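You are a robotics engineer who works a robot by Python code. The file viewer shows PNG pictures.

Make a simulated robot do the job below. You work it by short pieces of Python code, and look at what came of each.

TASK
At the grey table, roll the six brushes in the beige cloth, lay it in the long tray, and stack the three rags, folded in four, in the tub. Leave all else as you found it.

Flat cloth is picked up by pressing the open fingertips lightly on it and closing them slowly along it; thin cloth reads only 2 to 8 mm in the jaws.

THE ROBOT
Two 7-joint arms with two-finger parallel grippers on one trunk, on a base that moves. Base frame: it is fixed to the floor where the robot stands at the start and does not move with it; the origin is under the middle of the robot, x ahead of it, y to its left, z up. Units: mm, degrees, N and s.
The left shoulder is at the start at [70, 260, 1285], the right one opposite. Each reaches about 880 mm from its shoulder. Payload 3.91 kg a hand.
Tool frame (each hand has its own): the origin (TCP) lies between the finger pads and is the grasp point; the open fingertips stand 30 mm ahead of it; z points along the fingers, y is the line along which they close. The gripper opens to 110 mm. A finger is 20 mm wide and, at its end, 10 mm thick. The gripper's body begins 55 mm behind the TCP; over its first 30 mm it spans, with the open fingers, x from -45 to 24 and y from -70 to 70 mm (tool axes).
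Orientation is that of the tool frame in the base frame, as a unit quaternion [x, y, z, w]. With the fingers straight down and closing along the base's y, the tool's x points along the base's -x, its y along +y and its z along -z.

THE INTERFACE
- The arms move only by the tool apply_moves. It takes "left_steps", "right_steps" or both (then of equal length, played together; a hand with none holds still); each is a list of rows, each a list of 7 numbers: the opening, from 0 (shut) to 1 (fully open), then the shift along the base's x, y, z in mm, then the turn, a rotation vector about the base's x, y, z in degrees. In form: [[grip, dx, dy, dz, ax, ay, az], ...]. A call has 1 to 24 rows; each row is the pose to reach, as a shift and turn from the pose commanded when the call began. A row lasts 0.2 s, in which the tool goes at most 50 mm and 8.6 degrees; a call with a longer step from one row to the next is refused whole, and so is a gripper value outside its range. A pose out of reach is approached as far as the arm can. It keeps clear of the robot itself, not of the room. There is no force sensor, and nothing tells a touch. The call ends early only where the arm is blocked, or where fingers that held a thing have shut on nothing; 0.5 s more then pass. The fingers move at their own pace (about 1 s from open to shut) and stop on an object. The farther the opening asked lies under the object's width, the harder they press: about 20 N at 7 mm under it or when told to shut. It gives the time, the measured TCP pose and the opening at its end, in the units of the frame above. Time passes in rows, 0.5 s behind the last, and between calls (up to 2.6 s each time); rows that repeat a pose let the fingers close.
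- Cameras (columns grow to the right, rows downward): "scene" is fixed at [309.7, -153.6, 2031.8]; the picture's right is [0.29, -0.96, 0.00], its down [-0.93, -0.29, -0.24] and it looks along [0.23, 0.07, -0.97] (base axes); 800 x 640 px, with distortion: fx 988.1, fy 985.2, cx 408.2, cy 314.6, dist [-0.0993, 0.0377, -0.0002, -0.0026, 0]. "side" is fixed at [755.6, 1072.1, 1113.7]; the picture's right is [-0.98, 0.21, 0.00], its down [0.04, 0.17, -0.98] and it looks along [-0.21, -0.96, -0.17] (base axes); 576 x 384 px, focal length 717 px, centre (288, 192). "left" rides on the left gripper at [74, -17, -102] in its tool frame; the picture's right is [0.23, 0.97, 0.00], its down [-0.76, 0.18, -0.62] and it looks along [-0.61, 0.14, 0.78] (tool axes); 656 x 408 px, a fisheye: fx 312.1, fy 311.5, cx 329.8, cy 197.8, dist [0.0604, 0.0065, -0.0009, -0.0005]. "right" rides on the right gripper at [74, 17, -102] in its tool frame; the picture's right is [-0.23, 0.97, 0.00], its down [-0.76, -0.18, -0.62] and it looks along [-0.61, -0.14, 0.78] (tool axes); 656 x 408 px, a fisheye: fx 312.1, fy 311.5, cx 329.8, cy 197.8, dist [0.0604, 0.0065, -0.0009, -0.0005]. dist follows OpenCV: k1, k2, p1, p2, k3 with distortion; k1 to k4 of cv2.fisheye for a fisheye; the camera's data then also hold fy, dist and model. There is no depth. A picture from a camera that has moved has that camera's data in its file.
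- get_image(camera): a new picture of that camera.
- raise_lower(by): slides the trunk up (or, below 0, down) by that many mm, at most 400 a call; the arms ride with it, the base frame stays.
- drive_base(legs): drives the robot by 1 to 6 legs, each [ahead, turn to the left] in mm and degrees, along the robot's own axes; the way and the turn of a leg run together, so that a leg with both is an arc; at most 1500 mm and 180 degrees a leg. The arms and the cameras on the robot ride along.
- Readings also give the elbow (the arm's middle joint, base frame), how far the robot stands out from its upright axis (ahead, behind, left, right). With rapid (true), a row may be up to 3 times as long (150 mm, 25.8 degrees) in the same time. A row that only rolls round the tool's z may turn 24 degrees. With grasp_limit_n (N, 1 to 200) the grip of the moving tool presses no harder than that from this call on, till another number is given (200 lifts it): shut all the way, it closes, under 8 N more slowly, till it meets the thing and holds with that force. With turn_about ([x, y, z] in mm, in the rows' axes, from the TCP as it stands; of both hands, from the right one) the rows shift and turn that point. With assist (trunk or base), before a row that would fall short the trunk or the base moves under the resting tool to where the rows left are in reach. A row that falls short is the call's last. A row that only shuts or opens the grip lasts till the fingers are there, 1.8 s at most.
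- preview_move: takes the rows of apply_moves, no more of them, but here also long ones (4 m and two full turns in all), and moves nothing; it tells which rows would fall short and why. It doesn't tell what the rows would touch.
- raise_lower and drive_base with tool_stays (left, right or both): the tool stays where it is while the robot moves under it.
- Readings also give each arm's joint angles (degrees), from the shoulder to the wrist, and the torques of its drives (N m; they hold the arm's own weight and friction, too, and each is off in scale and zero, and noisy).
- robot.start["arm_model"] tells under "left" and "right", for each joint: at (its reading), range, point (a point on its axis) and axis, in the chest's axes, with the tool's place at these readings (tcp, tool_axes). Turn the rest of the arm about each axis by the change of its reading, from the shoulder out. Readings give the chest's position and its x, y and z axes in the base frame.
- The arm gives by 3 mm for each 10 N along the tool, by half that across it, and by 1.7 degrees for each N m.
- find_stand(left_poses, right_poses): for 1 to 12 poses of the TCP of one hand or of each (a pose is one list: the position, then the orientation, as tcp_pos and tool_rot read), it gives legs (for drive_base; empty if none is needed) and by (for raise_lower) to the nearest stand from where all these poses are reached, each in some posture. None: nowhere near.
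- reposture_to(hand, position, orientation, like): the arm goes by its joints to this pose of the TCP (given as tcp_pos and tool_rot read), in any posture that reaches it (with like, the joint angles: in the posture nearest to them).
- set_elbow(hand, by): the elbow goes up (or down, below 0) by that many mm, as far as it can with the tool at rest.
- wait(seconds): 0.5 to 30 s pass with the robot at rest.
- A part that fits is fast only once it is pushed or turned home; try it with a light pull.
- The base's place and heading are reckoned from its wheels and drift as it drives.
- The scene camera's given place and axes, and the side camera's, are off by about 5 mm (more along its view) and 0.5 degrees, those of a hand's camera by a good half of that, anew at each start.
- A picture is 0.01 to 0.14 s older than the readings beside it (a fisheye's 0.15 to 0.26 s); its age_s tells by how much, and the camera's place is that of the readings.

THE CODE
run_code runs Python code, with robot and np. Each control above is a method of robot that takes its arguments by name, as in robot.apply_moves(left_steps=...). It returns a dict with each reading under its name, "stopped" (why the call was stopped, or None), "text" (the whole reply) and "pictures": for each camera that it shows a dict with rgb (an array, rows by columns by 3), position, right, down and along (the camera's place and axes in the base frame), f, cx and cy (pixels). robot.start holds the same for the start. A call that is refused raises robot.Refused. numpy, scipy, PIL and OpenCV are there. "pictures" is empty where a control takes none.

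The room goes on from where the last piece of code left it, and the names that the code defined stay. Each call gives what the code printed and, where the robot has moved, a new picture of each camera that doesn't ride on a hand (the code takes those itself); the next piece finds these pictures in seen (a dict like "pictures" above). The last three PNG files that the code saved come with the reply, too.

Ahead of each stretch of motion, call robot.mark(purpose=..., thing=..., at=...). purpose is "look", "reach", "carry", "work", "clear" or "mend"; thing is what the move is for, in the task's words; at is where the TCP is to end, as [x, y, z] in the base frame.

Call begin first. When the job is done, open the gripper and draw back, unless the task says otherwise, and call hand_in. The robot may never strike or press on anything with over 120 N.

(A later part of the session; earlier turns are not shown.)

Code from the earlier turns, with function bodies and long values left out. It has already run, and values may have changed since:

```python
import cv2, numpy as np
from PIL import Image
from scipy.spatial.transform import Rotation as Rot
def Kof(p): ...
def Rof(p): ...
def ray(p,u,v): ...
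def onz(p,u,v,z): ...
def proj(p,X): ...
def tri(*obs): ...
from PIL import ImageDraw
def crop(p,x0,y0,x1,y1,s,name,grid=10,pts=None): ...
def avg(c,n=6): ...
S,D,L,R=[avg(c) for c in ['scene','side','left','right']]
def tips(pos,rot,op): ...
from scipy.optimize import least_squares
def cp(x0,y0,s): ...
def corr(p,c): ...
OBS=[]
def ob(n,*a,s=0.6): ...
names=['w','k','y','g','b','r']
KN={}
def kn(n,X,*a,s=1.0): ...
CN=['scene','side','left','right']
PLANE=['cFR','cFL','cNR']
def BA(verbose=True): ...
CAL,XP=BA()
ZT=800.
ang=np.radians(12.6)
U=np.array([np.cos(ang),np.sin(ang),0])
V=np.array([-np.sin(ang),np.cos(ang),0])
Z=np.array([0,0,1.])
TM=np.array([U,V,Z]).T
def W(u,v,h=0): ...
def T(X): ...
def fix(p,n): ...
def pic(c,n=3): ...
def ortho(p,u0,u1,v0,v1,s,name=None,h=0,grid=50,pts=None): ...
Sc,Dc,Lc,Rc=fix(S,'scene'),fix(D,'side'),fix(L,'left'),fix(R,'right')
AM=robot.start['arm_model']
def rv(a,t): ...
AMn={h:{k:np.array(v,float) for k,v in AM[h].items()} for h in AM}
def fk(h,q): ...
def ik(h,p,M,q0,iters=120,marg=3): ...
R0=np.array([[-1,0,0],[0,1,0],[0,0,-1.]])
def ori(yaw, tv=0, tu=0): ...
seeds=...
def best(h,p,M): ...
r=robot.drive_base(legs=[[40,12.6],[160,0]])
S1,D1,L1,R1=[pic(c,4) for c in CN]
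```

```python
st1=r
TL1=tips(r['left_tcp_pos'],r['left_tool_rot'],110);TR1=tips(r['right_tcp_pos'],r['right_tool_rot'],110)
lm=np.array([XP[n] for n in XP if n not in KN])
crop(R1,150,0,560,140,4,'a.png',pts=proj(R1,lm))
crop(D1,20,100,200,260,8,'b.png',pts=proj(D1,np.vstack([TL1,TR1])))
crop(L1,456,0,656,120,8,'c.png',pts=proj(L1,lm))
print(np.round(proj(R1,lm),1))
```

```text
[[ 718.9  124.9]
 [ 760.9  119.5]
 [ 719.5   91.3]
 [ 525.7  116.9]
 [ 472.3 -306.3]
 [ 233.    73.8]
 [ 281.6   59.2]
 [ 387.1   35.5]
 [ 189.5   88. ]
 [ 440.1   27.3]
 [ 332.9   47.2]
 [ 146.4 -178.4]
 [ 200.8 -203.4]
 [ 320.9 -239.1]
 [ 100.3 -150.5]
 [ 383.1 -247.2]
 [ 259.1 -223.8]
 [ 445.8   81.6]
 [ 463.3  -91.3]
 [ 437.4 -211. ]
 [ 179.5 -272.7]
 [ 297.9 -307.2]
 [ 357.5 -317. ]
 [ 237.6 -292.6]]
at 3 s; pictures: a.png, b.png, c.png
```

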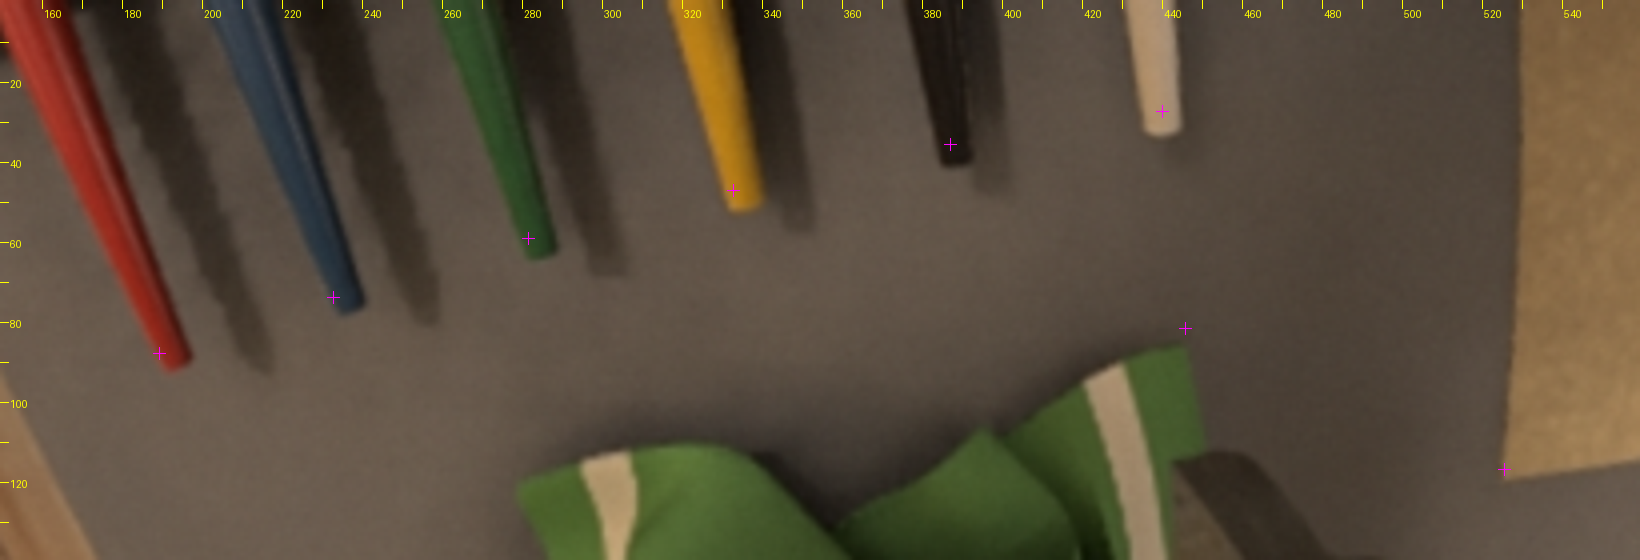

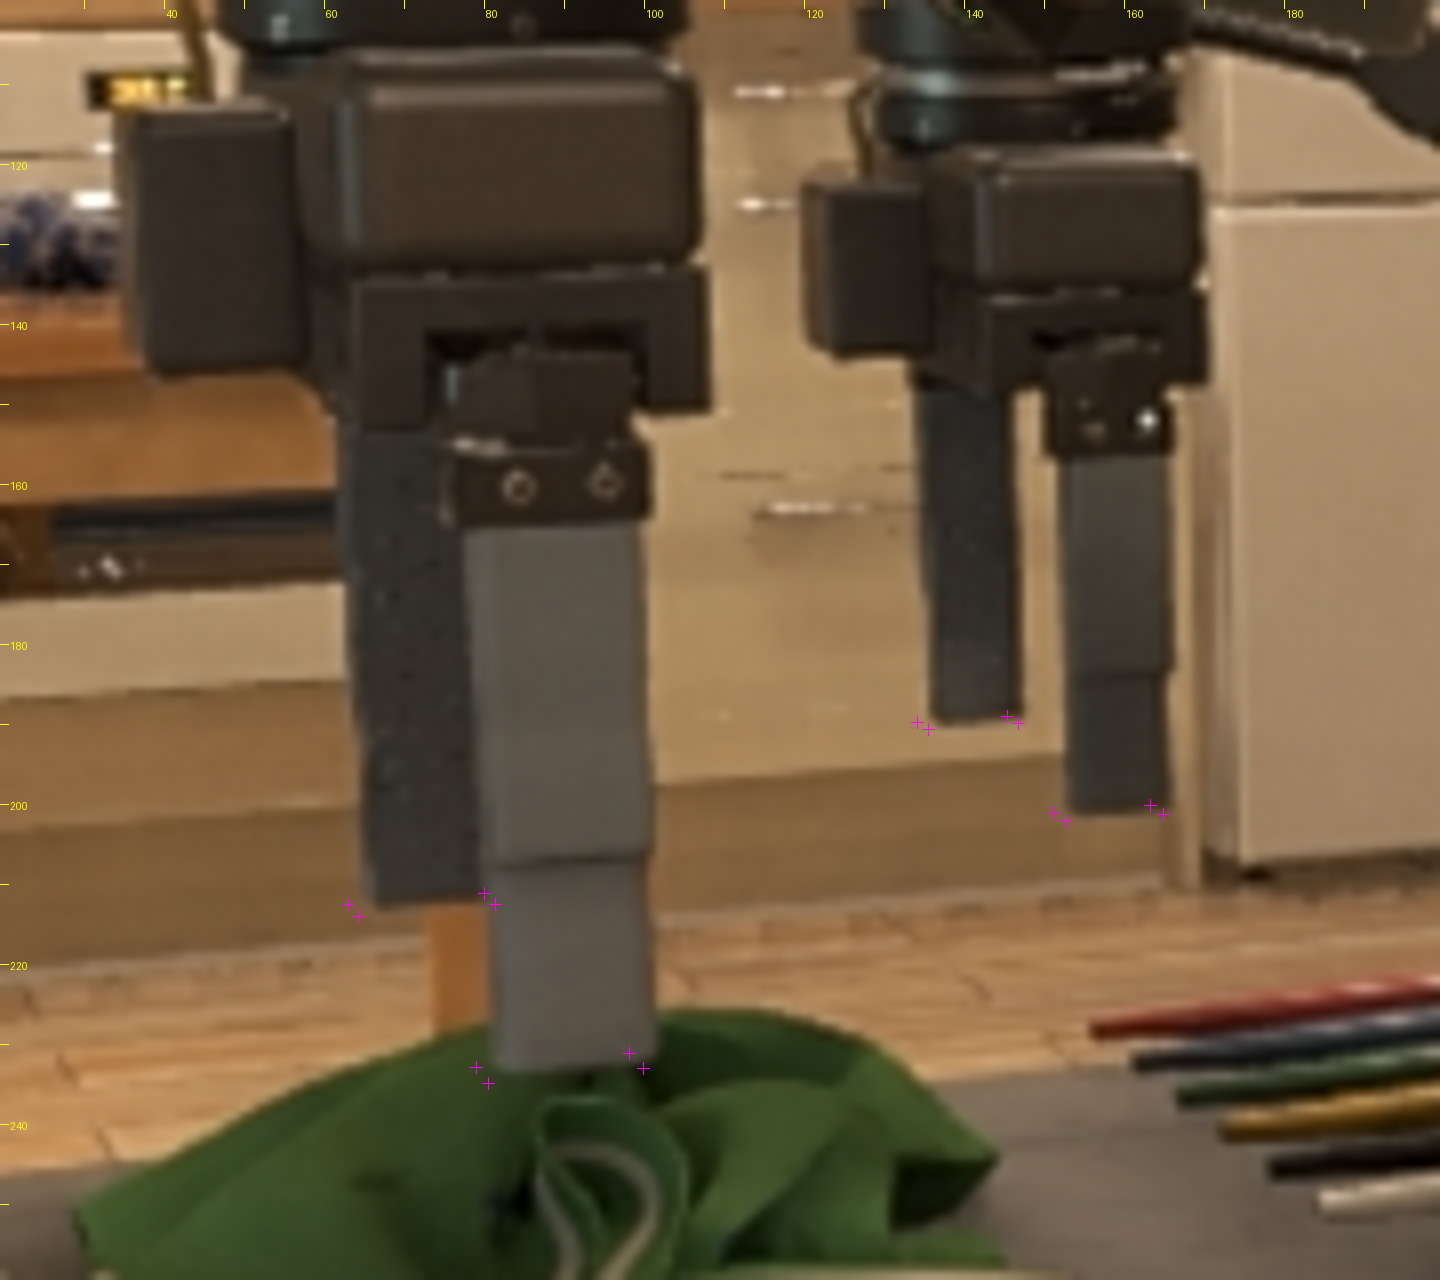

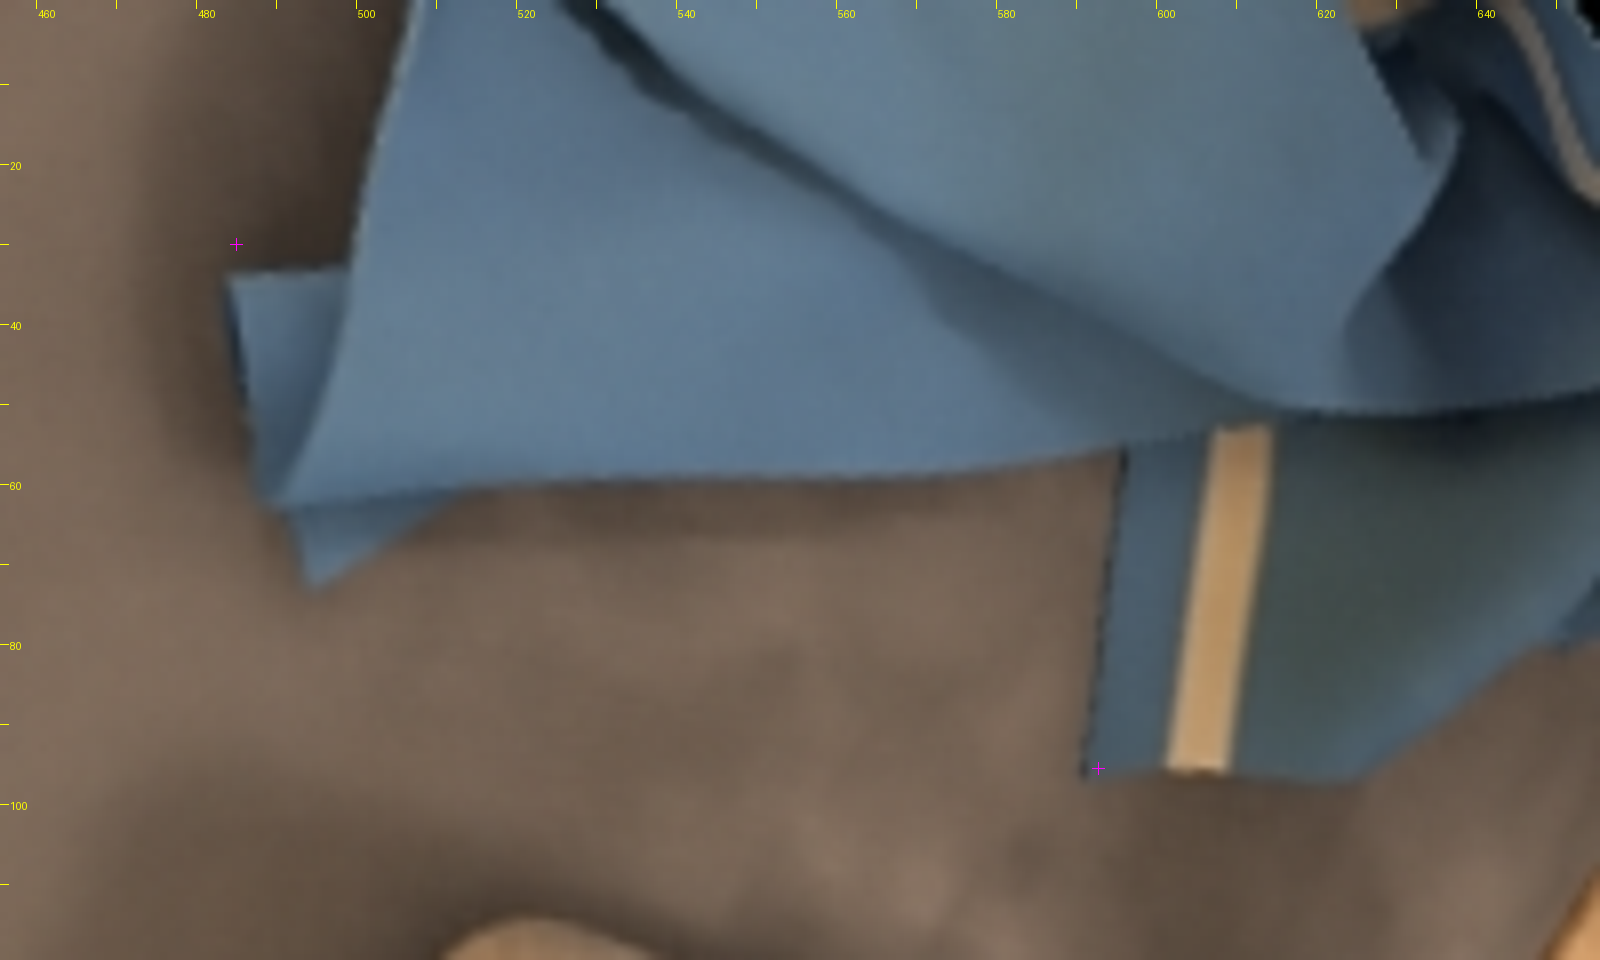

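```python
OBS0=list(OBS);KN0=dict(KN)
c1=cp(150,0,4);c2=cp(20,100,8);c3=cp(456,0,8)
R1r,D1r,L1r=R1['raw'],D1['raw'],L1['raw']
for n,q in zip(names,[(1163,131),(957,161),(746,207),(542,254),(352,308),(178,364)]): ob('e'+n,(R1r,c1(*q)),s=1)
ob('cFR',(R1r,c1(1504,480)));ob('gc',(R1r,c1(1187,346)));ob('bc',(L1r,c3(226,274)));ob('bc2',(L1r,c3(1083,780)))
kn('L1_',TL1[1],(D1r,c2(658,1066)));kn('L3_',TL1[3],(D1r,c2(503,1076)));kn('L7_',TL1[7],(D1r,c2(365,903)))
kn('R1_',TR1[1],(D1r,c2(1170,813)));kn('R3_',TR1[3],(D1r,c2(1074,817)));kn('R7_',TR1[7],(D1r,c2(930,718)));kn('R4_',TR1[4],(D1r,c2(1022,720)))
def BA(verbose=True):
    un=sorted({o[1] for o in OBS}-set(KN))
    X0=np.array([tri(*[(o[0],*o[2]) for o in OBS if o[1]==n])[0] for n in un])
    def res(v,raw=False):
        C={n:v[6*i:6*i+6] for i,n in enumerate(CN)}
        e0=v[25:29];Q=rv([0,0,1],np.radians(e0[2]));t=np.array([e0[0],e0[1],e0[3]])
        X=dict(zip(un,v[29:].reshape(-1,3)));X.update({n:(Q@x+t if n in KN0 else x) for n,x in KN.items()}); r=[];cache={}
        for p,n,uv,s in OBS:
            if id(p) not in cache:
                q=corr(p,C[p['name']])
                if p is L or p is R:
                    q['position']=Q@q['position']+t
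                    for k in('right','down','along'): q[k]=Q@q[k]
                cache[id(p)]=q
            e=proj(cache[id(p)],X[n])[0]-uv; r+=list(e if raw else e/s)
        if raw: return C,X,np.array(r).reshape(-1,2)
        for n in CN:
            k=1 if n in('scene','side') else .6
            r+=list(C[n][:3]/(0.5*k))+list(C[n][3:]/(np.array([4,4,8])*k))
        for n in PLANE: r.append((X[n][2]-v[24])/0.7)
        r+=list(e0/np.array([5,5,.5,.7]))
        return np.array(r)
    v0=np.concatenate([np.zeros(24),[800],np.zeros(4),X0.ravel()])
    s=least_squares(res,v0,loss='soft_l1',f_scale=2)
    C,X,E=res(s.x,True); cov=np.linalg.inv(s.jac.T@s.jac)
    if verbose:
        print('z',s.x[24],'+-',cov[24,24]**.5,'odo',np.array2string(s.x[25:29],precision=2))
        for n in CN: print(n,np.array2string(C[n],precision=2))
        for n in un: print(n,T(X[n]))
        for o,e in zip(OBS,E):
            if np.abs(e).max()>1.2: print('res',o[0]['name'],o[1],e)
    return C,X
CAL,XP=BA()
```

```text
z 799.8135554706818 +- 1.0205057684901864 odo [ 2.87  1.14 -0.   -0.45]
scene [ 0.71 -0.09  0.34 -1.04  1.22 14.21]
side [-0.14 -0.24  0.03  1.66  0.12  1.98]
left [ 0.12 -0.11  0.09  2.43  2.85  2.68]
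right [-0.21 -0.02 -0.12 -0.89 -0.97 -2.24]
bc [774.9 181.    6.6]
bc2 [785.3 340.   -1.5]
cFL [730.6 165.3  -0.3]
cFR [ 732.2 -135.6   -0.2]
cNR [ 391.1 -135.8   -0.1]
eb [ 643.  -360.7   18.4]
eg [ 642.9 -324.8   18.2]
ek [ 642.9 -253.    18.6]
er [ 642.9 -396.9   18.1]
ew [ 642.9 -217.2   19.5]
ey [ 643.2 -289.3   18.8]
fb [ 461.2 -360.9   21.6]
fg [ 461.5 -324.6   21.3]
fk [ 461.4 -253.7   20.9]
fr [ 461.5 -396.2   21.7]
fw [ 461.3 -217.8   20.7]
fy [ 461.5 -289.5   20.7]
gc [ 689.5 -210.4    0.8]
rk1 [ 568.  -190.5   17.4]
rk2 [ 488.2 -191.2   18.3]
tg [ 400.6 -325.1   19.7]
tk [ 400.7 -253.    19.3]
tw [ 400.2 -217.7   20.5]
ty [ 400.5 -289.    19. ]
res left L6 [0.3 1.3]
res right R2 [-1.6 -0.2]
res right R6 [1.8 0.2]
at 3 s; pictures: none, as the robot has not moved
```

```python
from scipy.interpolate import PchipInterpolator
HS=['left','right']
CMD={}
last=r
def meas(h,r=None):
    r=r or last
    M=TM.T@Rot.from_quat(r[h+'_tool_rot']).as_matrix(); p=T(r[h+'_tcp_pos'])
    return p,M
def sync(hs=HS):
    for h in hs:
        p,M=meas(h); CMD[h]=dict(p=p,M=M,g=CMD.get(h,{}).get('g',110.))
sync()
def tip(h): return CMD[h]['p']+30*CMD[h]['M'][:,2]
def plan(h,wps,ref=30.,lin=False):
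    # wps: (rows, point or None, orientation or None, opening or None); point = on the tool axis, ref mm ahead of the TCP
    c=CMD[h];ts=[0];ps=[c['p']+ref*c['M'][:,2]];Ms=[c['M']];gs=[c['g']]
    for w in wps:
        n,p,M,g=(list(w)+[None]*3)[:4]
        ts.append(ts[-1]+n);ps.append(ps[-1] if p is None else np.array(p,float));Ms.append(Ms[-1] if M is None else M);gs.append(gs[-1] if g is None else g)
    Mm=Ms[len(Ms)//2]
    Y=np.hstack([np.array(ps),np.array([Rot.from_matrix(M@Mm.T).as_rotvec() for M in Ms]),np.array(gs,float)[:,None]])
    t=np.arange(1,ts[-1]+1)
    Yl=np.stack([np.interp(t,ts,Y[:,i]) for i in range(7)],1)
    if lin or len(ts)<3: Yi=Yl
    else:
        Yi=PchipInterpolator(ts,Y)(t); Yi[:,3:6]=.25*Yi[:,3:6]+.75*Yl[:,3:6]; Yi[:,6]=Yl[:,6]
    out=[]
    for y in Yi:
        M=Rot.from_rotvec(y[3:6]).as_matrix()@Mm; out.append(dict(p=y[:3]-ref*M[:,2],M=M,g=y[6]))
    return out
def torows(h,poses):
    c=CMD[h]
    return [[float(np.clip(q['g']/110,0,1))]+[float(x) for x in TM@(q['p']-c['p'])]+[float(x) for x in TM@np.degrees(Rot.from_matrix(q['M']@c['M'].T).as_rotvec())] for q in poses]
def steps(h,poses):
    a=[CMD[h]]+poses
    return max(np.linalg.norm(x['p']-y['p']) for x,y in zip(a,a[1:])),max(np.degrees(Rot.from_matrix(x['M']@y['M'].T).magnitude()) for x,y in zip(a,a[1:]))
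def status(r=None):
    r=r or last
    for h in HS:
        p,M=meas(h,r); print(h,'tip',p+30*M[:,2],'err',p+30*M[:,2]-tip(h),'rot err %.1f'%np.degrees(Rot.from_matrix(M@CMD[h]['M'].T).magnitude()),'open',r[h+'_opening'],'q',np.round(r[h+'_joint angles']),'elbow',T(r[h+'_elbow']).round())
    print('t',r['t'],'chest z',r['chest position'][2],'stopped',r['stopped'])
def go(left=None,right=None,ref=30.,lin=False,dry=False,quiet=False,**kw):
    global last
    PL={h:(w if isinstance(w[0],dict) else plan(h,w,ref,lin)) for h,w in(('left',left),('right',right)) if w}
    n=max(len(x) for x in PL.values())
    for h in PL:
        PL[h]=PL[h]+[PL[h][-1]]*(n-len(PL[h])); a,b=steps(h,PL[h])
        if dry: print(h,n,'rows; max step %.1f mm %.1f deg'%(a,b))
        elif not kw.get('rapid') and (a>50 or b>8.6): raise ValueError('step too long %s %.1f %.1f'%(h,a,b))
    if dry:
        idx=sorted(set(np.linspace(0,n-1,min(n,24)).round().astype(int)))
        print(robot.preview_move(**{h+'_steps':torows(h,[PL[h][i] for i in idx]) for h in PL})['text']); return
    k=int(np.ceil(n/24)); cuts=np.linspace(0,n,k+1).round().astype(int)
    for a,b in zip(cuts,cuts[1:]):
        last=robot.apply_moves(**{h+'_steps':torows(h,PL[h][a:b]) for h in PL},**kw)
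        for h in PL: CMD[h]=dict(PL[h][b-1])
        if last['stopped']:
            print(last['text']); sync(list(PL)); raise RuntimeError('stopped')
    if not quiet: status()
    return last
def mark(purpose,thing,p,M=None):
    M=ori(0) if M is None else M
    q=np.array(p,float)-30*M[:,2]; robot.mark(purpose=purpose,thing=thing,at=[float(round(x)) for x in W(*q)])
def chest(r=None):
    r=r or last; return np.array(r['chest position']),np.array(r['chest axes']).T
def ikT(h,tp,M,q0,dz=0):
    c,A=chest(); return ik(h,A.T@(W(*(np.array(tp)-30*M[:,2]))-c-Z*dz),A.T@TM@M,q0)
def joints(h,q,dz=0):
    c,A=chest(); return T(fk(h,q)[2]@A.T+c+Z*dz)
status()
for q0 in ([60,30,-70,90,-50,-50,-50],[40,15,-40,90,-30,-70,-50],[80,42,-100,100,-70,-8,-50]):
    q=q0
    for tv in(0,-25,0,30,55):
        q,e=ikT('left',[620,80,10],ori(-90,tv),q); print(tv,q,round(e,1),joints('left',q)[3])
go(right=[(5,[522,-217.6,70],ori(0),30)],left=[(12,[700,230,130],ori(-90),40)],dry=True)
```

```text
left tip [844.1  59.4 139.8] err [0. 0. 0.] rot err 0.0 open 110.0 q [  48.  -14.  -12.   64.   -1. -113.   19.] elbow [561. 155. 261.]
right tip [ 675.3 -300.6   99.8] err [0. 0. 0.] rot err 0.0 open 110.0 q [  87.   42. -105.  108.  -74.   -8.  155.] elbow [ 570. -498.  459.]
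t 2.7 chest z 1291.0 stopped None
0 [  76.5   11.2 -109.6  102.   -70.9  -17.7   90.3] 0.2 [637.9 299.2 385.9]
-25 [  76.1    6.3 -109.8   75.7  -74.6   15.1   69.7] 0.1 [639.6 266.8 383. ]
0 [  76.4   11.2 -109.5  102.   -70.9  -17.7   90.2] 0.0 [637.8 299.3 385.5]
30 [  77.3   -2.8 -128.5  115.4  -80.7  -52.9  129.1] 0.0 [637.2 211.5 382.7]
55 [  84.3  -20.  -144.   118.2  -81.   -51.4  169. ] 86.7 [618.9 107.8 424.6]
0 [   8.5    1.8  -35.1  108.    16.2 -112.   -69.7] 24.2 [354.4 248.7 113.9]
-25 [  11.8  -20.     3.    88.8  -28.3 -112.   -57.7] 80.8 [376.3 126.7 142.4]
0 [   3.8   -7.8  -17.5  108.   -16.1 -112.   -56.7] 24.2 [327.5 194.1 113.9]
30 [ 13.8  17.6 -51.9 118.2 -28.5 -95.1  -7.7] 0.0 [379.5 345.9 131.7]
55 [  48.7   16.6 -108.7  114.1  -47.8 -105.4   65.1] 0.1 [545.8 334.2 231.9]
0 [ 69.3  13.  -98.2 100.5 -80.9 -22.3  87.3] 0.0 [623.7 309.6 347.4]
-25 [  72.5    7.  -102.5   73.6  -80.9   10.3   66.7] 0.0 [633.6 270.4 364. ]
0 [  72.2   12.5 -102.7  101.1  -77.   -20.4   88.4] 0.0 [629.7 306.4 362.5]
30 [  77.7   -3.2 -129.1  115.4  -80.   -52.7  129.3] 0.0 [637.5 209.5 384.9]
55 [  84.3  -20.  -144.   118.2  -81.   -51.4  169. ] 86.7 [618.9 107.8 424.6]
left 12 rows; max step 18.6 mm 7.5 deg
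right 12 rows; max step 35.4 mm 0.0 deg
left hand would fall short: row 1, 2, 3, 4, 5, 6, 7, 8, 9, 10, 11, 12 (row 1: the arm would meet the robot's body; short by 16.0 mm and 7.0 degrees; another posture of the arm reaches the last pose; with assist the robot looks for a place from which the rows are in reach)
right hand would fall short: row 3, 4, 5, 6, 7, 8, 9, 10, 11, 12 (row 3: joint 5, 7 at its end (1 is at the shoulder); short by 20.0 mm and 0.0 degrees; another posture of the arm reaches the last pose; with assist the robot looks for a place from which the rows are in reach)
at 3 s; pictures: scene, side
```

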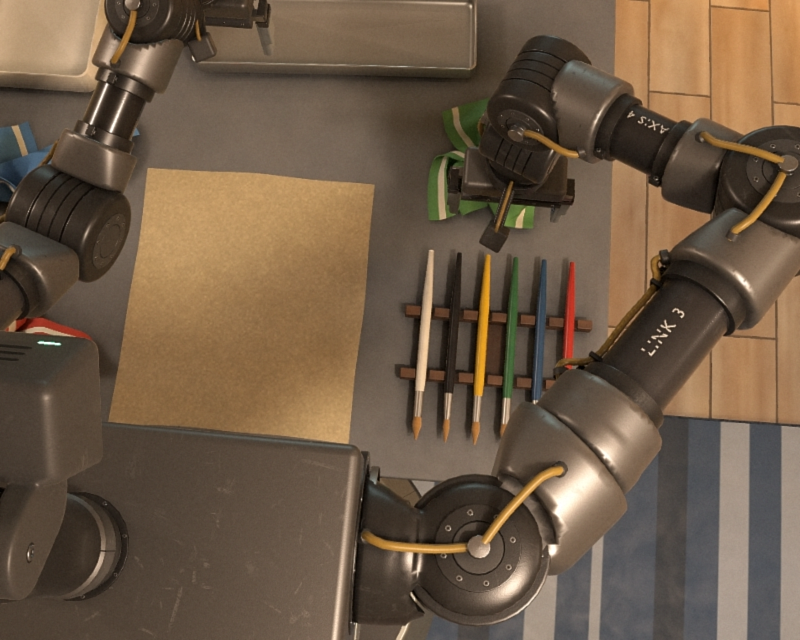

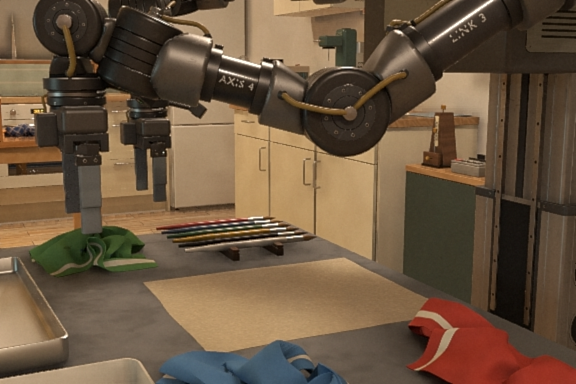

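```python
LO=AMn['left']['range'][:,0];HI=AMn['left']['range'][:,1]
def solveall(h,p,M,n5=43):
    # analytic sweep over joint 5; p,M in chest axes
    sg=1 if h=='left' else -1
    Sh=np.array([69.7,260.2*sg,-6.]);z=M[:,2];Wc=p-190*z;D=Sh-Wc;d=np.linalg.norm(D);out=[]
    for q5 in np.linspace(-84,84,n5):
        s5,c5=np.sin(np.radians(q5)),np.cos(np.radians(q5))
        q4=np.radians(np.linspace(2,144,143))
        # wrist centre in the upper-arm frame
        fx=-31+0*q4;fz=-232.1-77.5*c5
        X=31+fx*np.cos(q4)-fz*np.sin(q4);Zz=-378.4+fx*np.sin(q4)+fz*np.cos(q4);Y=sg*77.5*s5
        dist=np.sqrt(X**2+Y**2+Zz**2);i0=np.argmax(dist)
        if not dist[-1]<=d<=dist[i0]: continue
        a4=np.interp(d,dist[i0:][::-1],q4[i0:][::-1])
        w=np.array([31-31*np.cos(a4)-fz*np.sin(a4),Y,-378.4-31*np.sin(a4)+fz*np.cos(a4)])
        R45=rv([0,-1,0],a4)@rv([sg,0,0],np.radians(q5)); ax6=R45@np.array([0,-1.,0])
        a=w/np.linalg.norm(w);b=-D/d;cr=np.cross(a,b);B=rv(cr/np.linalg.norm(cr),np.arccos(np.clip(a@b,-1,1)))
        k=B@ax6;kp=k-(k@b)*b;A1=kp@z;A2=np.cross(b,kp)@z;A0=(k@b)*(b@z);rr=np.hypot(A1,A2)
        if abs(A0)>rr: continue
        for s in(1,-1):
            ph=np.arctan2(A2,A1)+s*np.arccos(-A0/rr);Rs=rv(b,ph)@B
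            e=Rot.from_matrix(Rs).as_euler('YXZ',degrees=True)
            Rw=(Rs@R45).T@M@R0.T;f=Rot.from_matrix(Rw).as_euler('YXZ',degrees=True)
            if abs(f[1])>5: continue
            for ee in(e,[(e[0]+360)%360-180,(180-e[1]+180)%360-180,(e[2]+360)%360-180]):
                q=np.array([-ee[0],sg*ee[1],sg*ee[2],np.degrees(a4),q5,-f[0],sg*f[2]])
                m=np.minimum(q-LO,HI-q).min()
                if m>-0.01: out.append(np.append(q,m))
    return np.array(out).reshape(-1,8)
def sols(h,tp,M,dz=0,du=0,dv=0,n5=43):
    c,A=chest(); return solveall(h,A.T@(W(*(np.array(tp)-30*M[:,2]))-c-Z*dz-U*du-V*dv),A.T@TM@M,n5)
def bestq(h,tp,M,dz=0,**k):
    s=sols(h,tp,M,dz,**k); return None if not len(s) else s[np.argmax(s[:,7])]
import warnings; warnings.filterwarnings('ignore')
s=sols('right',[675.3,-300.6,99.8],ori(0));print(s[::2]); c,A=chest();print(T(A@fk('right',s[0][:7])[0]+c))
for dz in (0,70,130):
    print('dz',dz)
    for nm,h,tp,M in [('pick w','right',[522,-217,16],ori(0)),('pick r','right',[522,-397,16],ori(0)),('pick hi','right',[522,-217,70],ori(0)),('place','right',[620,15,5],ori(90)),('pinch','right',[715,-60,0],ori(90)),('pinchL','left',[715,90,0],ori(-90))]+[('roll%d'%tv,'left',[620,80,15],ori(-90,tv)) for tv in(-25,0,30,55)]+[('rollR%d'%tv,'right',[620,-50,15],ori(90,tv)) for tv in(-25,0,30,55)]:
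        s=sols(h,tp,M,dz); print(nm,len(s),bestq(h,tp,M,dz))
```

```text
[[  78.7   43.3  -91.1  107.9  -84.   -10.6  154.1    0. ]
 [  86.    42.7 -103.   108.8  -76.    -7.9  155.5    8. ]
 [  92.9   41.  -114.3  109.7  -68.    -5.5  157.1   14.9]
 [  98.9   38.4 -124.9  110.4  -60.    -3.3  158.9   13.1]
 [ 104.    35.  -134.6  111.   -52.    -1.5  160.9   11.1]
 [ 108.1   31.1 -143.4  111.6  -44.     0.   162.9    3.6]]
[ 675.4 -300.5  129.9]
dz 0
pick w 4 [  90.7   17.5 -143.2  129.3  -44.   -29.9 -171.5    0.5]
pick r 23 [  69.1   65.3 -106.5  124.4  -64.   -26.8  144.1   19.6]
pick hi 12 [  94.3   21.8 -133.2  136.9  -56.   -25.9 -164.6    7.1]
place 35 [  80.2   -7.  -117.    88.3  -64.    -9.1   95.5   16. ]
pinch 48 [  81.7    1.7 -118.7   77.1  -60.    -2.1   76.9   24. ]
pinchL 44 [  84.1    6.7 -122.9   82.6  -56.    -1.9   77.2   24.1]
roll-25 13 [  83.8    3.7 -124.4   80.4  -60.    23.7   77.4   22.6]
roll0 13 [  84.3    7.8 -121.2  104.1  -60.   -13.    94.4   24. ]
roll30 49 [ 21.3  22.3 -67.9 119.3   0.  -95.5 -20.3  19.5]
roll55 41 [ -13.3    0.2  -49.   114.3   60.   -35.9 -112.3   23.2]
rollR-25 14 [  83.3   -2.2 -124.3   75.5  -60.    26.    79.    20.8]
rollR0 14 [  84.4    1.4 -121.    99.5  -60.   -10.6   96.8   24. ]
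rollR30 50 [ 24.9  16.9 -72.5 115.2   0.  -97.5 -16.8  17.5]
rollR55 42 [ -11.4   -4.5  -53.   109.4   64.   -33.3 -113.9   18.5]
dz 70
pick w 42 [ -12.3    2.4  -10.9  118.9    0.  -106.3   11.1    8.7]
pick r 60 [  60.3   61.2 -108.5  113.6  -52.   -29.6  134.3   30.4]
pick hi 0 None
place 56 [  68.6   -6.6 -114.3   76.   -64.   -15.7   83.6   16.4]
pinch 55 [  70.5    0.4 -114.1   63.5  -60.    -7.3   65.4   23.4]
pinchL 56 [  73.1    5.6 -118.8   70.   -56.    -6.2   67.    28. ]
roll-25 13 [  74.6    0.6 -125.6   67.1  -60.    22.    69.5   21.4]
roll0 54 [  72.8    8.5 -118.2   93.   -60.   -18.6   83.8   24. ]
roll30 54 [ 28.9  20.8 -71.7 106.1 -52.  -83.4  34.7  31.6]
roll55 41 [ -9.3   5.9 -54.4 100.   56.  -31.4 -92.6  28. ]
rollR-25 13 [  72.4   -5.1 -122.5   59.8  -64.    22.5   67.9   17.9]
rollR0 55 [  73.1    2.  -119.    88.4  -60.   -16.2   86.4   24. ]
rollR30 56 [ 28.9  14.6 -71.8 101.7 -52.  -85.8  34.2  29.2]
rollR55 43 [ -7.1   1.  -58.2  95.   60.  -30.3 -93.8  24. ]
dz 130
pick w 56 [-13.1   2.6 -10.9 108.5   0.  -95.1  11.1  19.9]
pick r 65 [  51.4   57.2 -106.   103.   -44.   -29.5  126.2   40. ]
pick hi 43 [ -12.4    2.5  -10.9  118.     0.  -105.2   11.1    9.8]
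place 44 [  56.4   -6.3 -105.    61.5  -64.   -24.3   66.6   16.7]
pinch 38 [  59.3   -2.3 -103.4   45.9  -60.   -14.1   48.    20.7]
pinchL 42 [  62.6    3.4 -111.3   54.7  -56.   -10.1   53.5   26.4]
roll-25 55 [  64.5   -3.7 -122.8   48.1  -64.    20.7   56.8   19.3]
roll0 56 [  64.8    7.6 -117.5   81.8  -56.   -20.7   74.2   28. ]
roll30 29 [  41.6   19.9 -100.1   96.3  -28.   -72.9   36.6   42.1]
roll55 37 [ -6.3   6.7 -57.2  86.   52.  -25.9 -78.9  29.7]
rollR-25 47 [  63.4  -11.2 -126.3   39.5  -64.    25.7   57.2   11.8]
rollR0 56 [  62.2    2.6 -112.9   76.1  -60.   -21.5   73.4   24. ]
rollR30 30 [ 34.6  16.  -92.6  93.  -16.  -76.3  18.   38.7]
rollR55 42 [ -3.8   1.9 -61.5  80.7  56.  -26.1 -78.8  24.9]
at 3 s; pictures: none, as the robot has not moved
```

```python
def show(h,tp,M,dz,st=4):
    s=sols(h,tp,M,dz)
    if not len(s): print('  none');return
    rows=[]
    for q in s:
        J=joints(h,q[:7],dz);sh=J[1];w=J[5];e=J[3];a=(w-sh)/np.linalg.norm(w-sh)
        dn=np.array([0,0,-1.]);dn-=a*(dn@a);dn/=np.linalg.norm(dn);o=np.cross(a,dn)*(1 if h=='left' else -1)
        rows.append((np.degrees(np.arctan2((e-sh)@o,(e-sh)@dn)),q,e))
    rows.sort(key=lambda x:x[0]);l=-999
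    for a,q,e in rows:
        if a-l>=12: print('   sw %4.0f'%a,q.round(),e.round());l=a
for nm,h,tp,M in [('pick w','right',[522,-217,16],ori(0)),('pick hi','right',[522,-217,60],ori(0)),('pick r','right',[522,-397,16],ori(0)),('place','right',[620,15,5],ori(90)),('pinch','right',[715,-60,0],ori(90))]+[('roll%d'%tv,'left',[620,80,15],ori(-90,tv)) for tv in(-25,0,30,55)]:
    print(nm);show(h,tp,M,120)
```

```text
pick w
   sw  -29 [  -4.  -19.   30.  105.  -84. -104.   52.    0.] [ 275. -157.  241.]
   sw  -17 [ -10.  -11.   14.  108.  -56. -100.   39.   12.] [ 238. -201.  232.]
   sw   -5 [-13.  -1.  -4. 110. -16. -97.  19.  18.] [ 216. -256.  230.]
   sw    8 [-10.   9. -23. 110.  28. -97.  -3.  18.] [ 232. -310.  230.]
   sw   22 [  -2.   16.  -43.  107.   68. -101.  -23.   14.] [ 284. -350.  235.]
   sw   80 [ 32.  33. -71. 105. -84. -49. 150.   0.] [ 458. -446.  326.]
   sw   95 [ 44.  34. -90. 106. -72. -44. 155.  12.] [ 503. -451.  366.]
   sw  110 [  56.   31. -110.  108.  -60.  -39.  161.   11.] [ 547. -438.  407.]
   sw  125 [  66.   26. -128.  109.  -48.  -35.  167.    5.] [ 586. -409.  445.]
pick hi
   sw  -31 [  -7.  -22.   25.  116.  -60. -109.   30.    1.] [ 255. -138.  248.]
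   sw  -18 [ -12.  -12.   10.  117.  -36. -106.   23.    9.] [ 227. -192.  235.]
   sw   -4 [ -13.   -1.   -6.  118.   -8. -105.   14.   10.] [ 218. -257.  229.]
   sw   10 [ -10.   10.  -23.  118.   20. -106.    5.    9.] [ 236. -320.  231.]
   sw   22 [  -4.   18.  -38.  117.   44. -107.   -3.    8.] [ 271. -366.  239.]
   sw   36 [   5.   25.  -55.  116.   68. -110.  -10.    5.] [ 323. -401.  254.]
   sw   94 [ 46.  34. -87. 114. -84. -42. 167.   0.] [ 513. -452.  377.]
   sw  107 [  57.   33. -104.  115.  -72.  -38.  169.    3.] [ 549. -446.  416.]
pick r
   sw -100 [  55.  -19.  107.  102.   68.  -39. -171.    1.] [ 567. -172.  384.]
   sw  -84 [  44.  -21.   89.  101.   80.  -45. -166.    2.] [ 525. -160.  341.]
   sw  -26 [  11.  -14.   68.  100.  -84. -105.   16.    0.] [ 356. -205.  239.]
   sw  -14 [   1.  -11.   51.  104.  -52. -100.    0.   12.] [ 298. -216.  229.]
   sw   -1 [ -8.  -5.  29. 107.  -4. -98. -26.  17.] [ 249. -248.  226.]
   sw   11 [ -9.   5.   9. 105.  44. -99. -52.  16.] [ 243. -303.  228.]
   sw   24 [  -6.   15.   -8.  101.   80. -104.  -70.    4.] [ 266. -360.  237.]
   sw   79 [  4.  44. -22. 100. -84. -48. 108.   0.] [ 320. -521.  327.]
   sw   95 [ 13.  53. -43. 102. -72. -41. 114.  12.] [ 350. -553.  369.]
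   sw  110 [ 29.  58. -70. 103. -60. -35. 120.  24.] [ 390. -571.  412.]
   sw  125 [  48.   59. -100.  105.  -48.  -31.  126.   36.] [ 437. -573.  452.]
   sw  139 [  65.   54. -127.  106.  -36.  -27.  133.   20.] [ 485. -558.  486.]
place
   sw  -21 [  15.  -21.  -39.   63.   68.  -83. -115.    2.] [ 384. -112.  276.]
   sw   -8 [ 14. -15. -44.  69.  48. -89. -92.   8.] [ 381. -148.  260.]
   sw    4 [ 15. -10. -32.  72. -32. -90. -24.  13.] [ 395. -184.  254.]
   sw   17 [ 22.  -9. -33.  64. -64. -85.   8.  14.] [ 437. -187.  271.]
   sw   36 [ 30.  -7. -45.  59. -76. -73.  29.   8.] [ 479. -197.  293.]
   sw   68 [ 43.  -4. -73.  59. -76. -49.  49.   8.] [ 535. -208.  336.]
   sw   83 [ 50.  -4. -88.  61. -72. -37.  59.  12.] [ 560. -207.  363.]
   sw  103 [  59.   -6. -107.   64.  -64.  -22.   70.   17.] [ 587. -194.  403.]
   sw  117 [  65.  -10. -122.   67.  -56.  -13.   80.   13.] [ 601. -177.  434.]
   sw  134 [  72.  -15. -138.   70.  -44.   -3.   92.    8.] [ 608. -146.  471.]
pinch
   sw  -29 [  25.  -21.  -15.   51.   56.  -76. -122.    2.] [ 449. -121.  301.]
   sw  -15 [  23.  -16.  -23.   57.   40.  -83. -103.    7.] [ 439. -151.  283.]
   sw   -2 [ 22. -11. -24.  62.   8. -86. -72.  12.] [ 435. -184.  271.]
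   sw   10 [ 25.  -7. -22.  59. -32. -84. -36.  16.] [ 458. -208.  278.]
   sw   24 [ 31.  -5. -26.  53. -52. -78. -14.  18.] [ 488. -221.  295.]
   sw   45 [ 38.  -2. -39.  47. -64. -66.   6.  20.] [ 523. -231.  320.]
   sw   65 [ 44.  -1. -55.  45. -68. -52.  19.  16.] [ 549. -236.  345.]
   sw   83 [ 50.  -0. -73.  45. -68. -38.  31.  16.] [ 569. -236.  369.]
   sw  104 [ 57.  -1. -94.  47. -64. -21.  44.  20.] [ 590. -231.  399.]
   sw  122 [  64.   -3. -115.   51.  -56.   -6.   58.   20.] [ 607. -219.  430.]
   sw  139 [  71.   -7. -135.   56.  -44.    5.   73.   12.] [ 618. -199.  461.]
roll-25
   sw  -22 [  32.  -15.  -35.   37.   84. -111. -142.    0.] [486. 139. 312.]
   sw   -9 [  19.  -12.  -12.   66.    0. -110.  -73.    5.] [419. 169. 265.]
   sw    3 [  32.  -14.   16.   37.  -84. -111.   -4.    0.] [495. 171. 308.]
   sw  111 [ 55.  -2. -87.  37. -84.  -9.  38.   0.] [584. 210. 391.]
   sw  126 [  62.   -2. -112.   47.  -72.   12.   51.   12.] [603. 214. 419.]
   sw  139 [  69.   -4. -131.   55.  -56.   26.   66.   16.] [618. 207. 451.]
roll0
   sw   -3 [ 11.  -9.  -7.  81. -68. -98. -13.  14.] [372. 193. 243.]
   sw   69 [ 41.  11. -68.  77. -84. -49.  53.   0.] [527. 299. 326.]
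   sw   84 [ 49.  12. -85.  79. -76. -38.  60.   8.] [559. 305. 359.]
   sw   98 [  57.   11. -100.   81.  -68.  -30.   67.   16.] [586. 300. 393.]
   sw  110 [  64.    9. -113.   83.  -60.  -23.   73.   24.] [607. 286. 425.]
   sw  127 [  72.    4. -130.   85.  -48.  -15.   83.   17.] [628. 255. 468.]
   sw  141 [  78.   -3. -144.   87.  -36.  -10.   91.    3.] [637. 216. 502.]
roll30
   sw  -36 [ -13.  -18.  -21.   97.   44.  -50. -122.    5.] [223. 129. 250.]
   sw  -23 [ -10.  -10.  -31.   97.   48.  -54. -112.   13.] [236. 176. 235.]
   sw   21 [  7.  13. -65.  97.  48. -69. -71.  36.] [334. 310. 234.]
   sw   33 [ 14.  17. -75.  97.  40. -73. -54.  40.] [370. 339. 247.]
   sw   46 [ 21.  21. -83.  99.  24. -75. -30.  40.] [410. 363. 267.]
   sw   59 [ 31.  23. -89.  99.  -4. -76.   3.  39.] [458. 373. 295.]
   sw   72 [ 39.  21. -96.  98. -28. -75.  32.  40.] [501. 362. 320.]
   sw   87 [  48.   17. -106.   97.  -44.  -71.   58.   40.] [545. 334. 351.]
   sw  138 [  70.   -8. -147.   97.  -48.  -54.  109.    0.] [616. 188. 455.]
roll55
   sw  -54 [ -24.  -22.   -8.   92.   12.  -13. -113.    1.] [161. 110. 272.]
   sw  -40 [ -21.  -13.  -21.   92.   24.  -15. -104.   10.] [167. 161. 253.]
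   sw  -25 [-17.  -4. -35.  91.  36. -19. -94.  19.] [188. 212. 238.]
   sw   -9 [-10.   4. -50.  89.  48. -24. -85.  27.] [226. 258. 228.]
   sw    9 [ -1.  10. -68.  87.  60. -32. -75.  24.] [280. 294. 227.]
   sw   23 [  7.  13. -83.  86.  68. -39. -67.  16.] [325. 310. 233.]
   sw   39 [ 16.  14. -99.  84.  76. -48. -59.   8.] [375. 314. 244.]
   sw   57 [  27.   12. -119.   82.   84.  -60.  -50.    0.] [429. 304. 262.]
   sw  111 [  55.    1. -142.   92.  -24.  -92.   76.    5.] [570. 241. 367.]
at 3 s; pictures: none, as the robot has not moved
```

```python
mark('reach','beige cloth',[700,260,150])
last=robot.raise_lower(by=120); sync(); status()
def repost(h,tp,M,like=None):
    global last
    kw={} if like is None else dict(like=[float(x) for x in like])
    last=robot.reposture_to(hand=h,position=[float(x) for x in W(*(np.array(tp)-30*M[:,2]))],orientation=[float(x) for x in Rot.from_matrix(TM@M).as_quat()],**kw)
    CMD[h]=dict(p=np.array(tp,float)-30*M[:,2],M=M,g=CMD[h]['g']); status()
show('left',[700,260,150],ori(-90),0)
q,e=ikT('left',[700,260,150],ori(-90),[70,35,-110,90,-62,-20,50]);print(q,e)
repost('left',[700,260,150],ori(-90),q)
```

```text
left tip [842.9  59.5 260.2] err [0. 0. 0.] rot err 0.0 open 110.0 q [  48.  -14.  -12.   64.   -1. -113.   19.] elbow [561. 155. 381.]
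right tip [ 674.2 -301.   219.8] err [0. 0. 0.] rot err 0.0 open 110.0 q [  86.   42. -105.  108.  -74.   -8.  155.] elbow [ 570. -498.  579.]
t 4.8 chest z 1411.6 stopped None
   sw -148 [ 99. -21. 147. 100.  36.   1. 105.   0.] [632. 137. 635.]
   sw   99 [ 66.  36. -82.  93. -84. -20.  55.   0.] [570. 451. 476.]
   sw  113 [  76.   36. -101.   95.  -72.  -13.   59.   12.] [587. 450. 522.]
   sw  125 [  86.   33. -118.   97.  -60.   -7.   63.   24.] [603. 436. 566.]
   sw  141 [  95.   26. -138.   99.  -44.   -2.   70.    9.] [622. 403. 615.]
[  78.    35.2 -104.    95.3  -69.9  -11.7   59.3] 0.0017231387476601748
left tip [699.6 259.9 149.9] err [-0.4 -0.1 -0.1] rot err 0.2 open 110.0 q [  77.   35. -103.   95.  -70.  -12.   59.] elbow [588. 449. 524.]
right tip [ 673.6 -300.7  220.6] err [-0.6  0.3  0.8] rot err 0.1 open 110.0 q [  87.   42. -105.  108.  -74.   -8.  155.] elbow [ 570. -498.  579.]
t 8.9 chest z 1410.8 stopped None
at 9 s; pictures: scene, side
```

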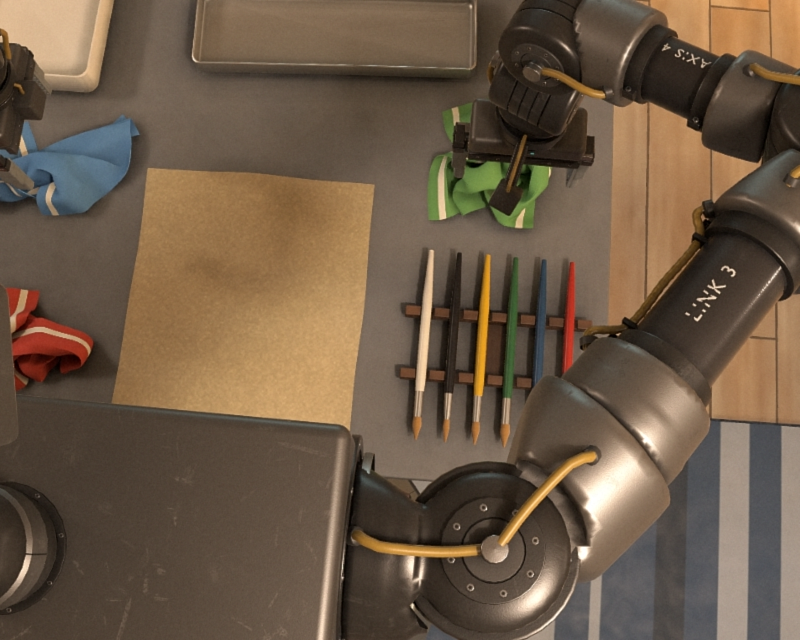

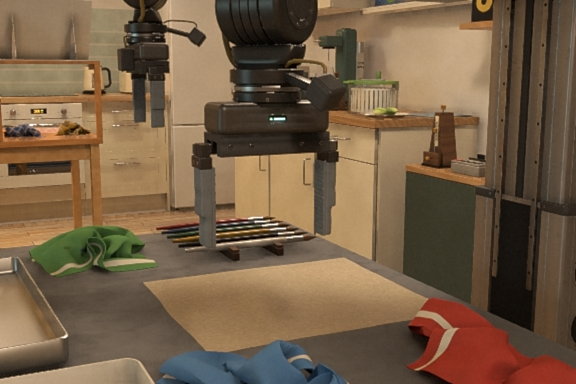

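```python
sync(['right'])
BV=[-217.7,-253.3,-289.3,-324.9,-360.8,-396.5]
w=[(11,[600,-255,140],ori(90),70),(11,[522,BV[0],45],ori(180),28)]
go(right=w+[(3,[522,BV[0],16]),(3,[522,BV[0],50]),(12,[630,15,40],ori(90)),(3,[630,15,3])],dry=True)
```

```text
right 43 rows; max step 31.8 mm 28.4 deg
right hand would fall short: row 1, 2, 3, 4, 5, 13, 14, 15, 16, 17 (row 1: joint 5, 7 at its end (1 is at the shoulder); short by 4.0 mm and 10.0 degrees; another posture of the arm reaches the last pose; with assist the robot looks for a place from which the rows are in reach)
at 9 s; pictures: scene, side
```

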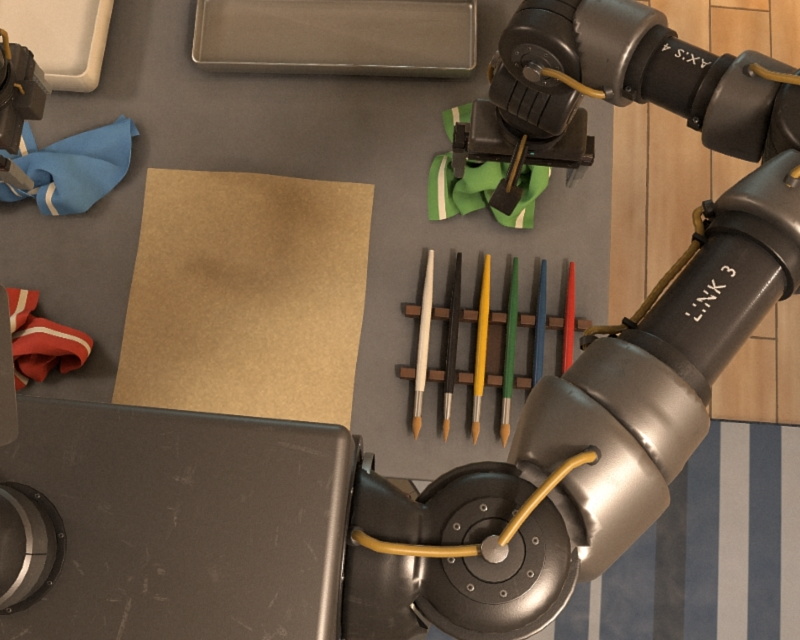

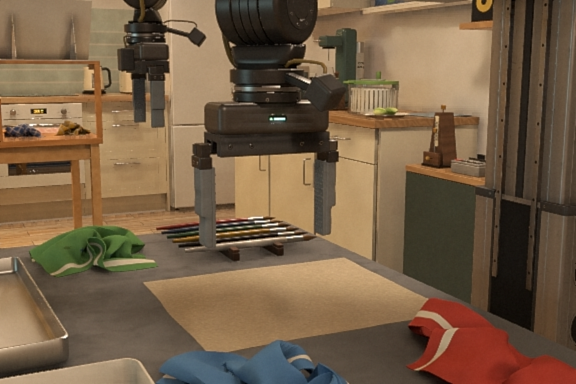

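```python
from scipy.spatial.transform import Slerp
def plan(h,wps,ref=30.,lin=False):
    c=CMD[h];ts=[0];ps=[c['p']+ref*c['M'][:,2]];Ms=[c['M']];gs=[c['g']]
    for w in wps:
        n,p,M,g=(list(w)+[None]*3)[:4]
        ts.append(ts[-1]+n);ps.append(ps[-1] if p is None else np.array(p,float));Ms.append(Ms[-1] if M is None else M);gs.append(gs[-1] if g is None else g)
    t=np.arange(1,ts[-1]+1);ps=np.array(ps)
    Pi=np.stack([np.interp(t,ts,ps[:,i]) for i in range(3)],1) if (lin or len(ts)<3) else PchipInterpolator(ts,ps)(t)
    Mi=Slerp(ts,Rot.from_matrix(np.array(Ms)))(t).as_matrix();gi=np.interp(t,ts,gs)
    return [dict(p=p-ref*M[:,2],M=M,g=g) for p,M,g in zip(Pi,Mi,gi)]
go(right=w+[(3,[522,BV[0],16]),(3,[522,BV[0],50]),(12,[630,15,40],ori(90)),(3,[630,15,3])],dry=True)
go(right=w,dry=True)
```

```text
right 43 rows; max step 31.8 mm 8.2 deg
right hand would fall short: row 13, 14, 15, 16, 17 (row 13: joint 5, 7 at its end (1 is at the shoulder); short by 8.0 mm and 166.0 degrees; another posture of the arm reaches the last pose; with assist the robot looks for a place from which the rows are in reach)
right 22 rows; max step 12.1 mm 8.2 deg
right hand would fall short: row 22 (row 22: joint 5, 7 at its end (1 is at the shoulder); short by 6.0 mm and 168.0 degrees; another posture of the arm reaches the last pose; with assist the robot looks for a place from which the rows are in reach)
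at 9 s; pictures: scene, side
```

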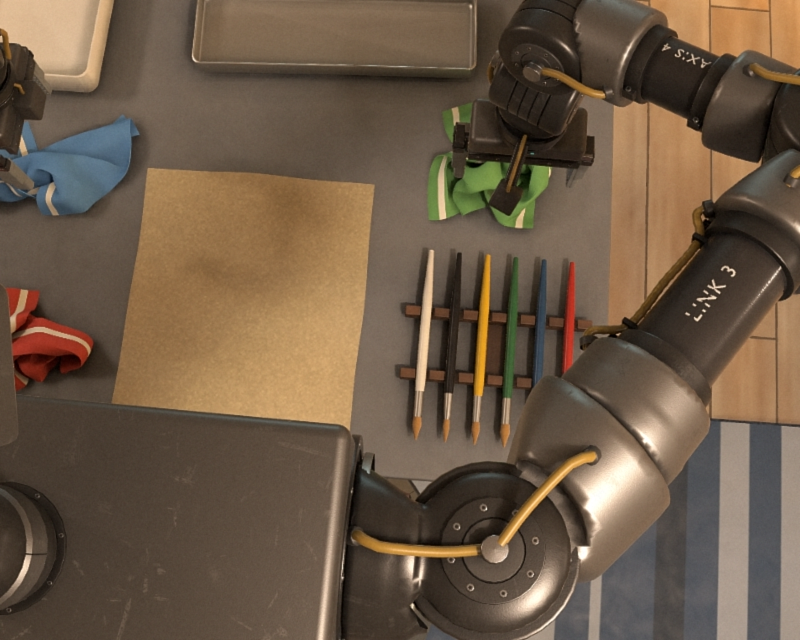

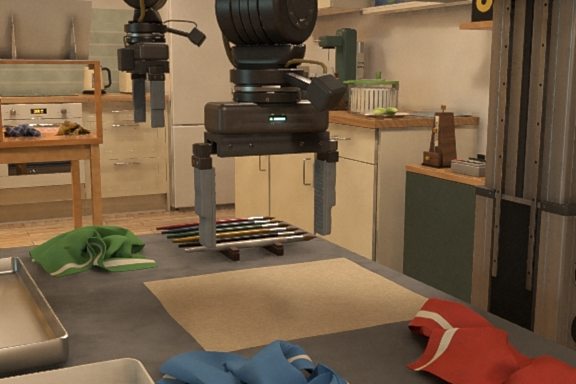

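```python
def torows(h,poses):
    c=CMD[h];rows=[];pr=np.zeros(3)
    for q in poses:
        w=np.degrees(Rot.from_matrix(q['M']@c['M'].T).as_rotvec());n=np.linalg.norm(w)
        if n>90:
            w2=w*(n-360)/n
            if np.linalg.norm(w2-pr)<np.linalg.norm(w-pr): w=w2
        pr=w; rows.append([float(np.clip(q['g']/110,0,1))]+[float(x) for x in TM@(q['p']-c['p'])]+[float(x) for x in TM@w])
    return rows
def pv(left=None,right=None,ref=30.,lin=False):
    PL={h:(w if isinstance(w[0],dict) else plan(h,w,ref,lin)) for h,w in(('left',left),('right',right)) if w}
    n=max(len(x) for x in PL.values());idx=sorted(set(np.linspace(0,n-1,min(n,24)).round().astype(int)));kw={}
    for h in PL:
        PL[h]=PL[h]+[PL[h][-1]]*(n-len(PL[h]));rows=torows(h,PL[h]);kw[h+'_steps']=[rows[i] for i in idx]
        print(h,n,'rows; max step %.1f mm %.1f deg'%steps(h,PL[h]))
    t=robot.preview_move(**kw)['text'];print(t);return 'short' not in t
if pv(right=w+[(3,[522,BV[0],16]),(3,[522,BV[0],50]),(12,[630,15,40],ori(90)),(3,[630,15,3])]):
    mark('reach','white brush',[522,BV[0],16])
    go(right=w)
    R2=pic('right');L2=pic('left')
    crop(R2,0,0,656,408,2,'a.png',grid=20,pts=proj(R2,[W(522,v,20.5) for v in BV]));crop(L2,0,0,656,408,2,'b.png',grid=20)
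```

```text
right 43 rows; max step 31.8 mm 8.2 deg
every row is in reach
left tip [699.6 259.9 150.1] err [-0.4 -0.1  0.1] rot err 0.1 open 110.0 q [  77.   35. -103.   95.  -70.  -12.   59.] elbow [588. 449. 524.]
right tip [ 521.4 -217.2   45.7] err [-0.6  0.5  0.7] rot err 0.2 open 28.1 q [  68.   27. -125.  112.  -53.  -35.  -10.] elbow [ 585. -418.  456.]
t 13.9 chest z 1411.0 stopped None
at 14 s; pictures: scene, side, a.png, b.png
```

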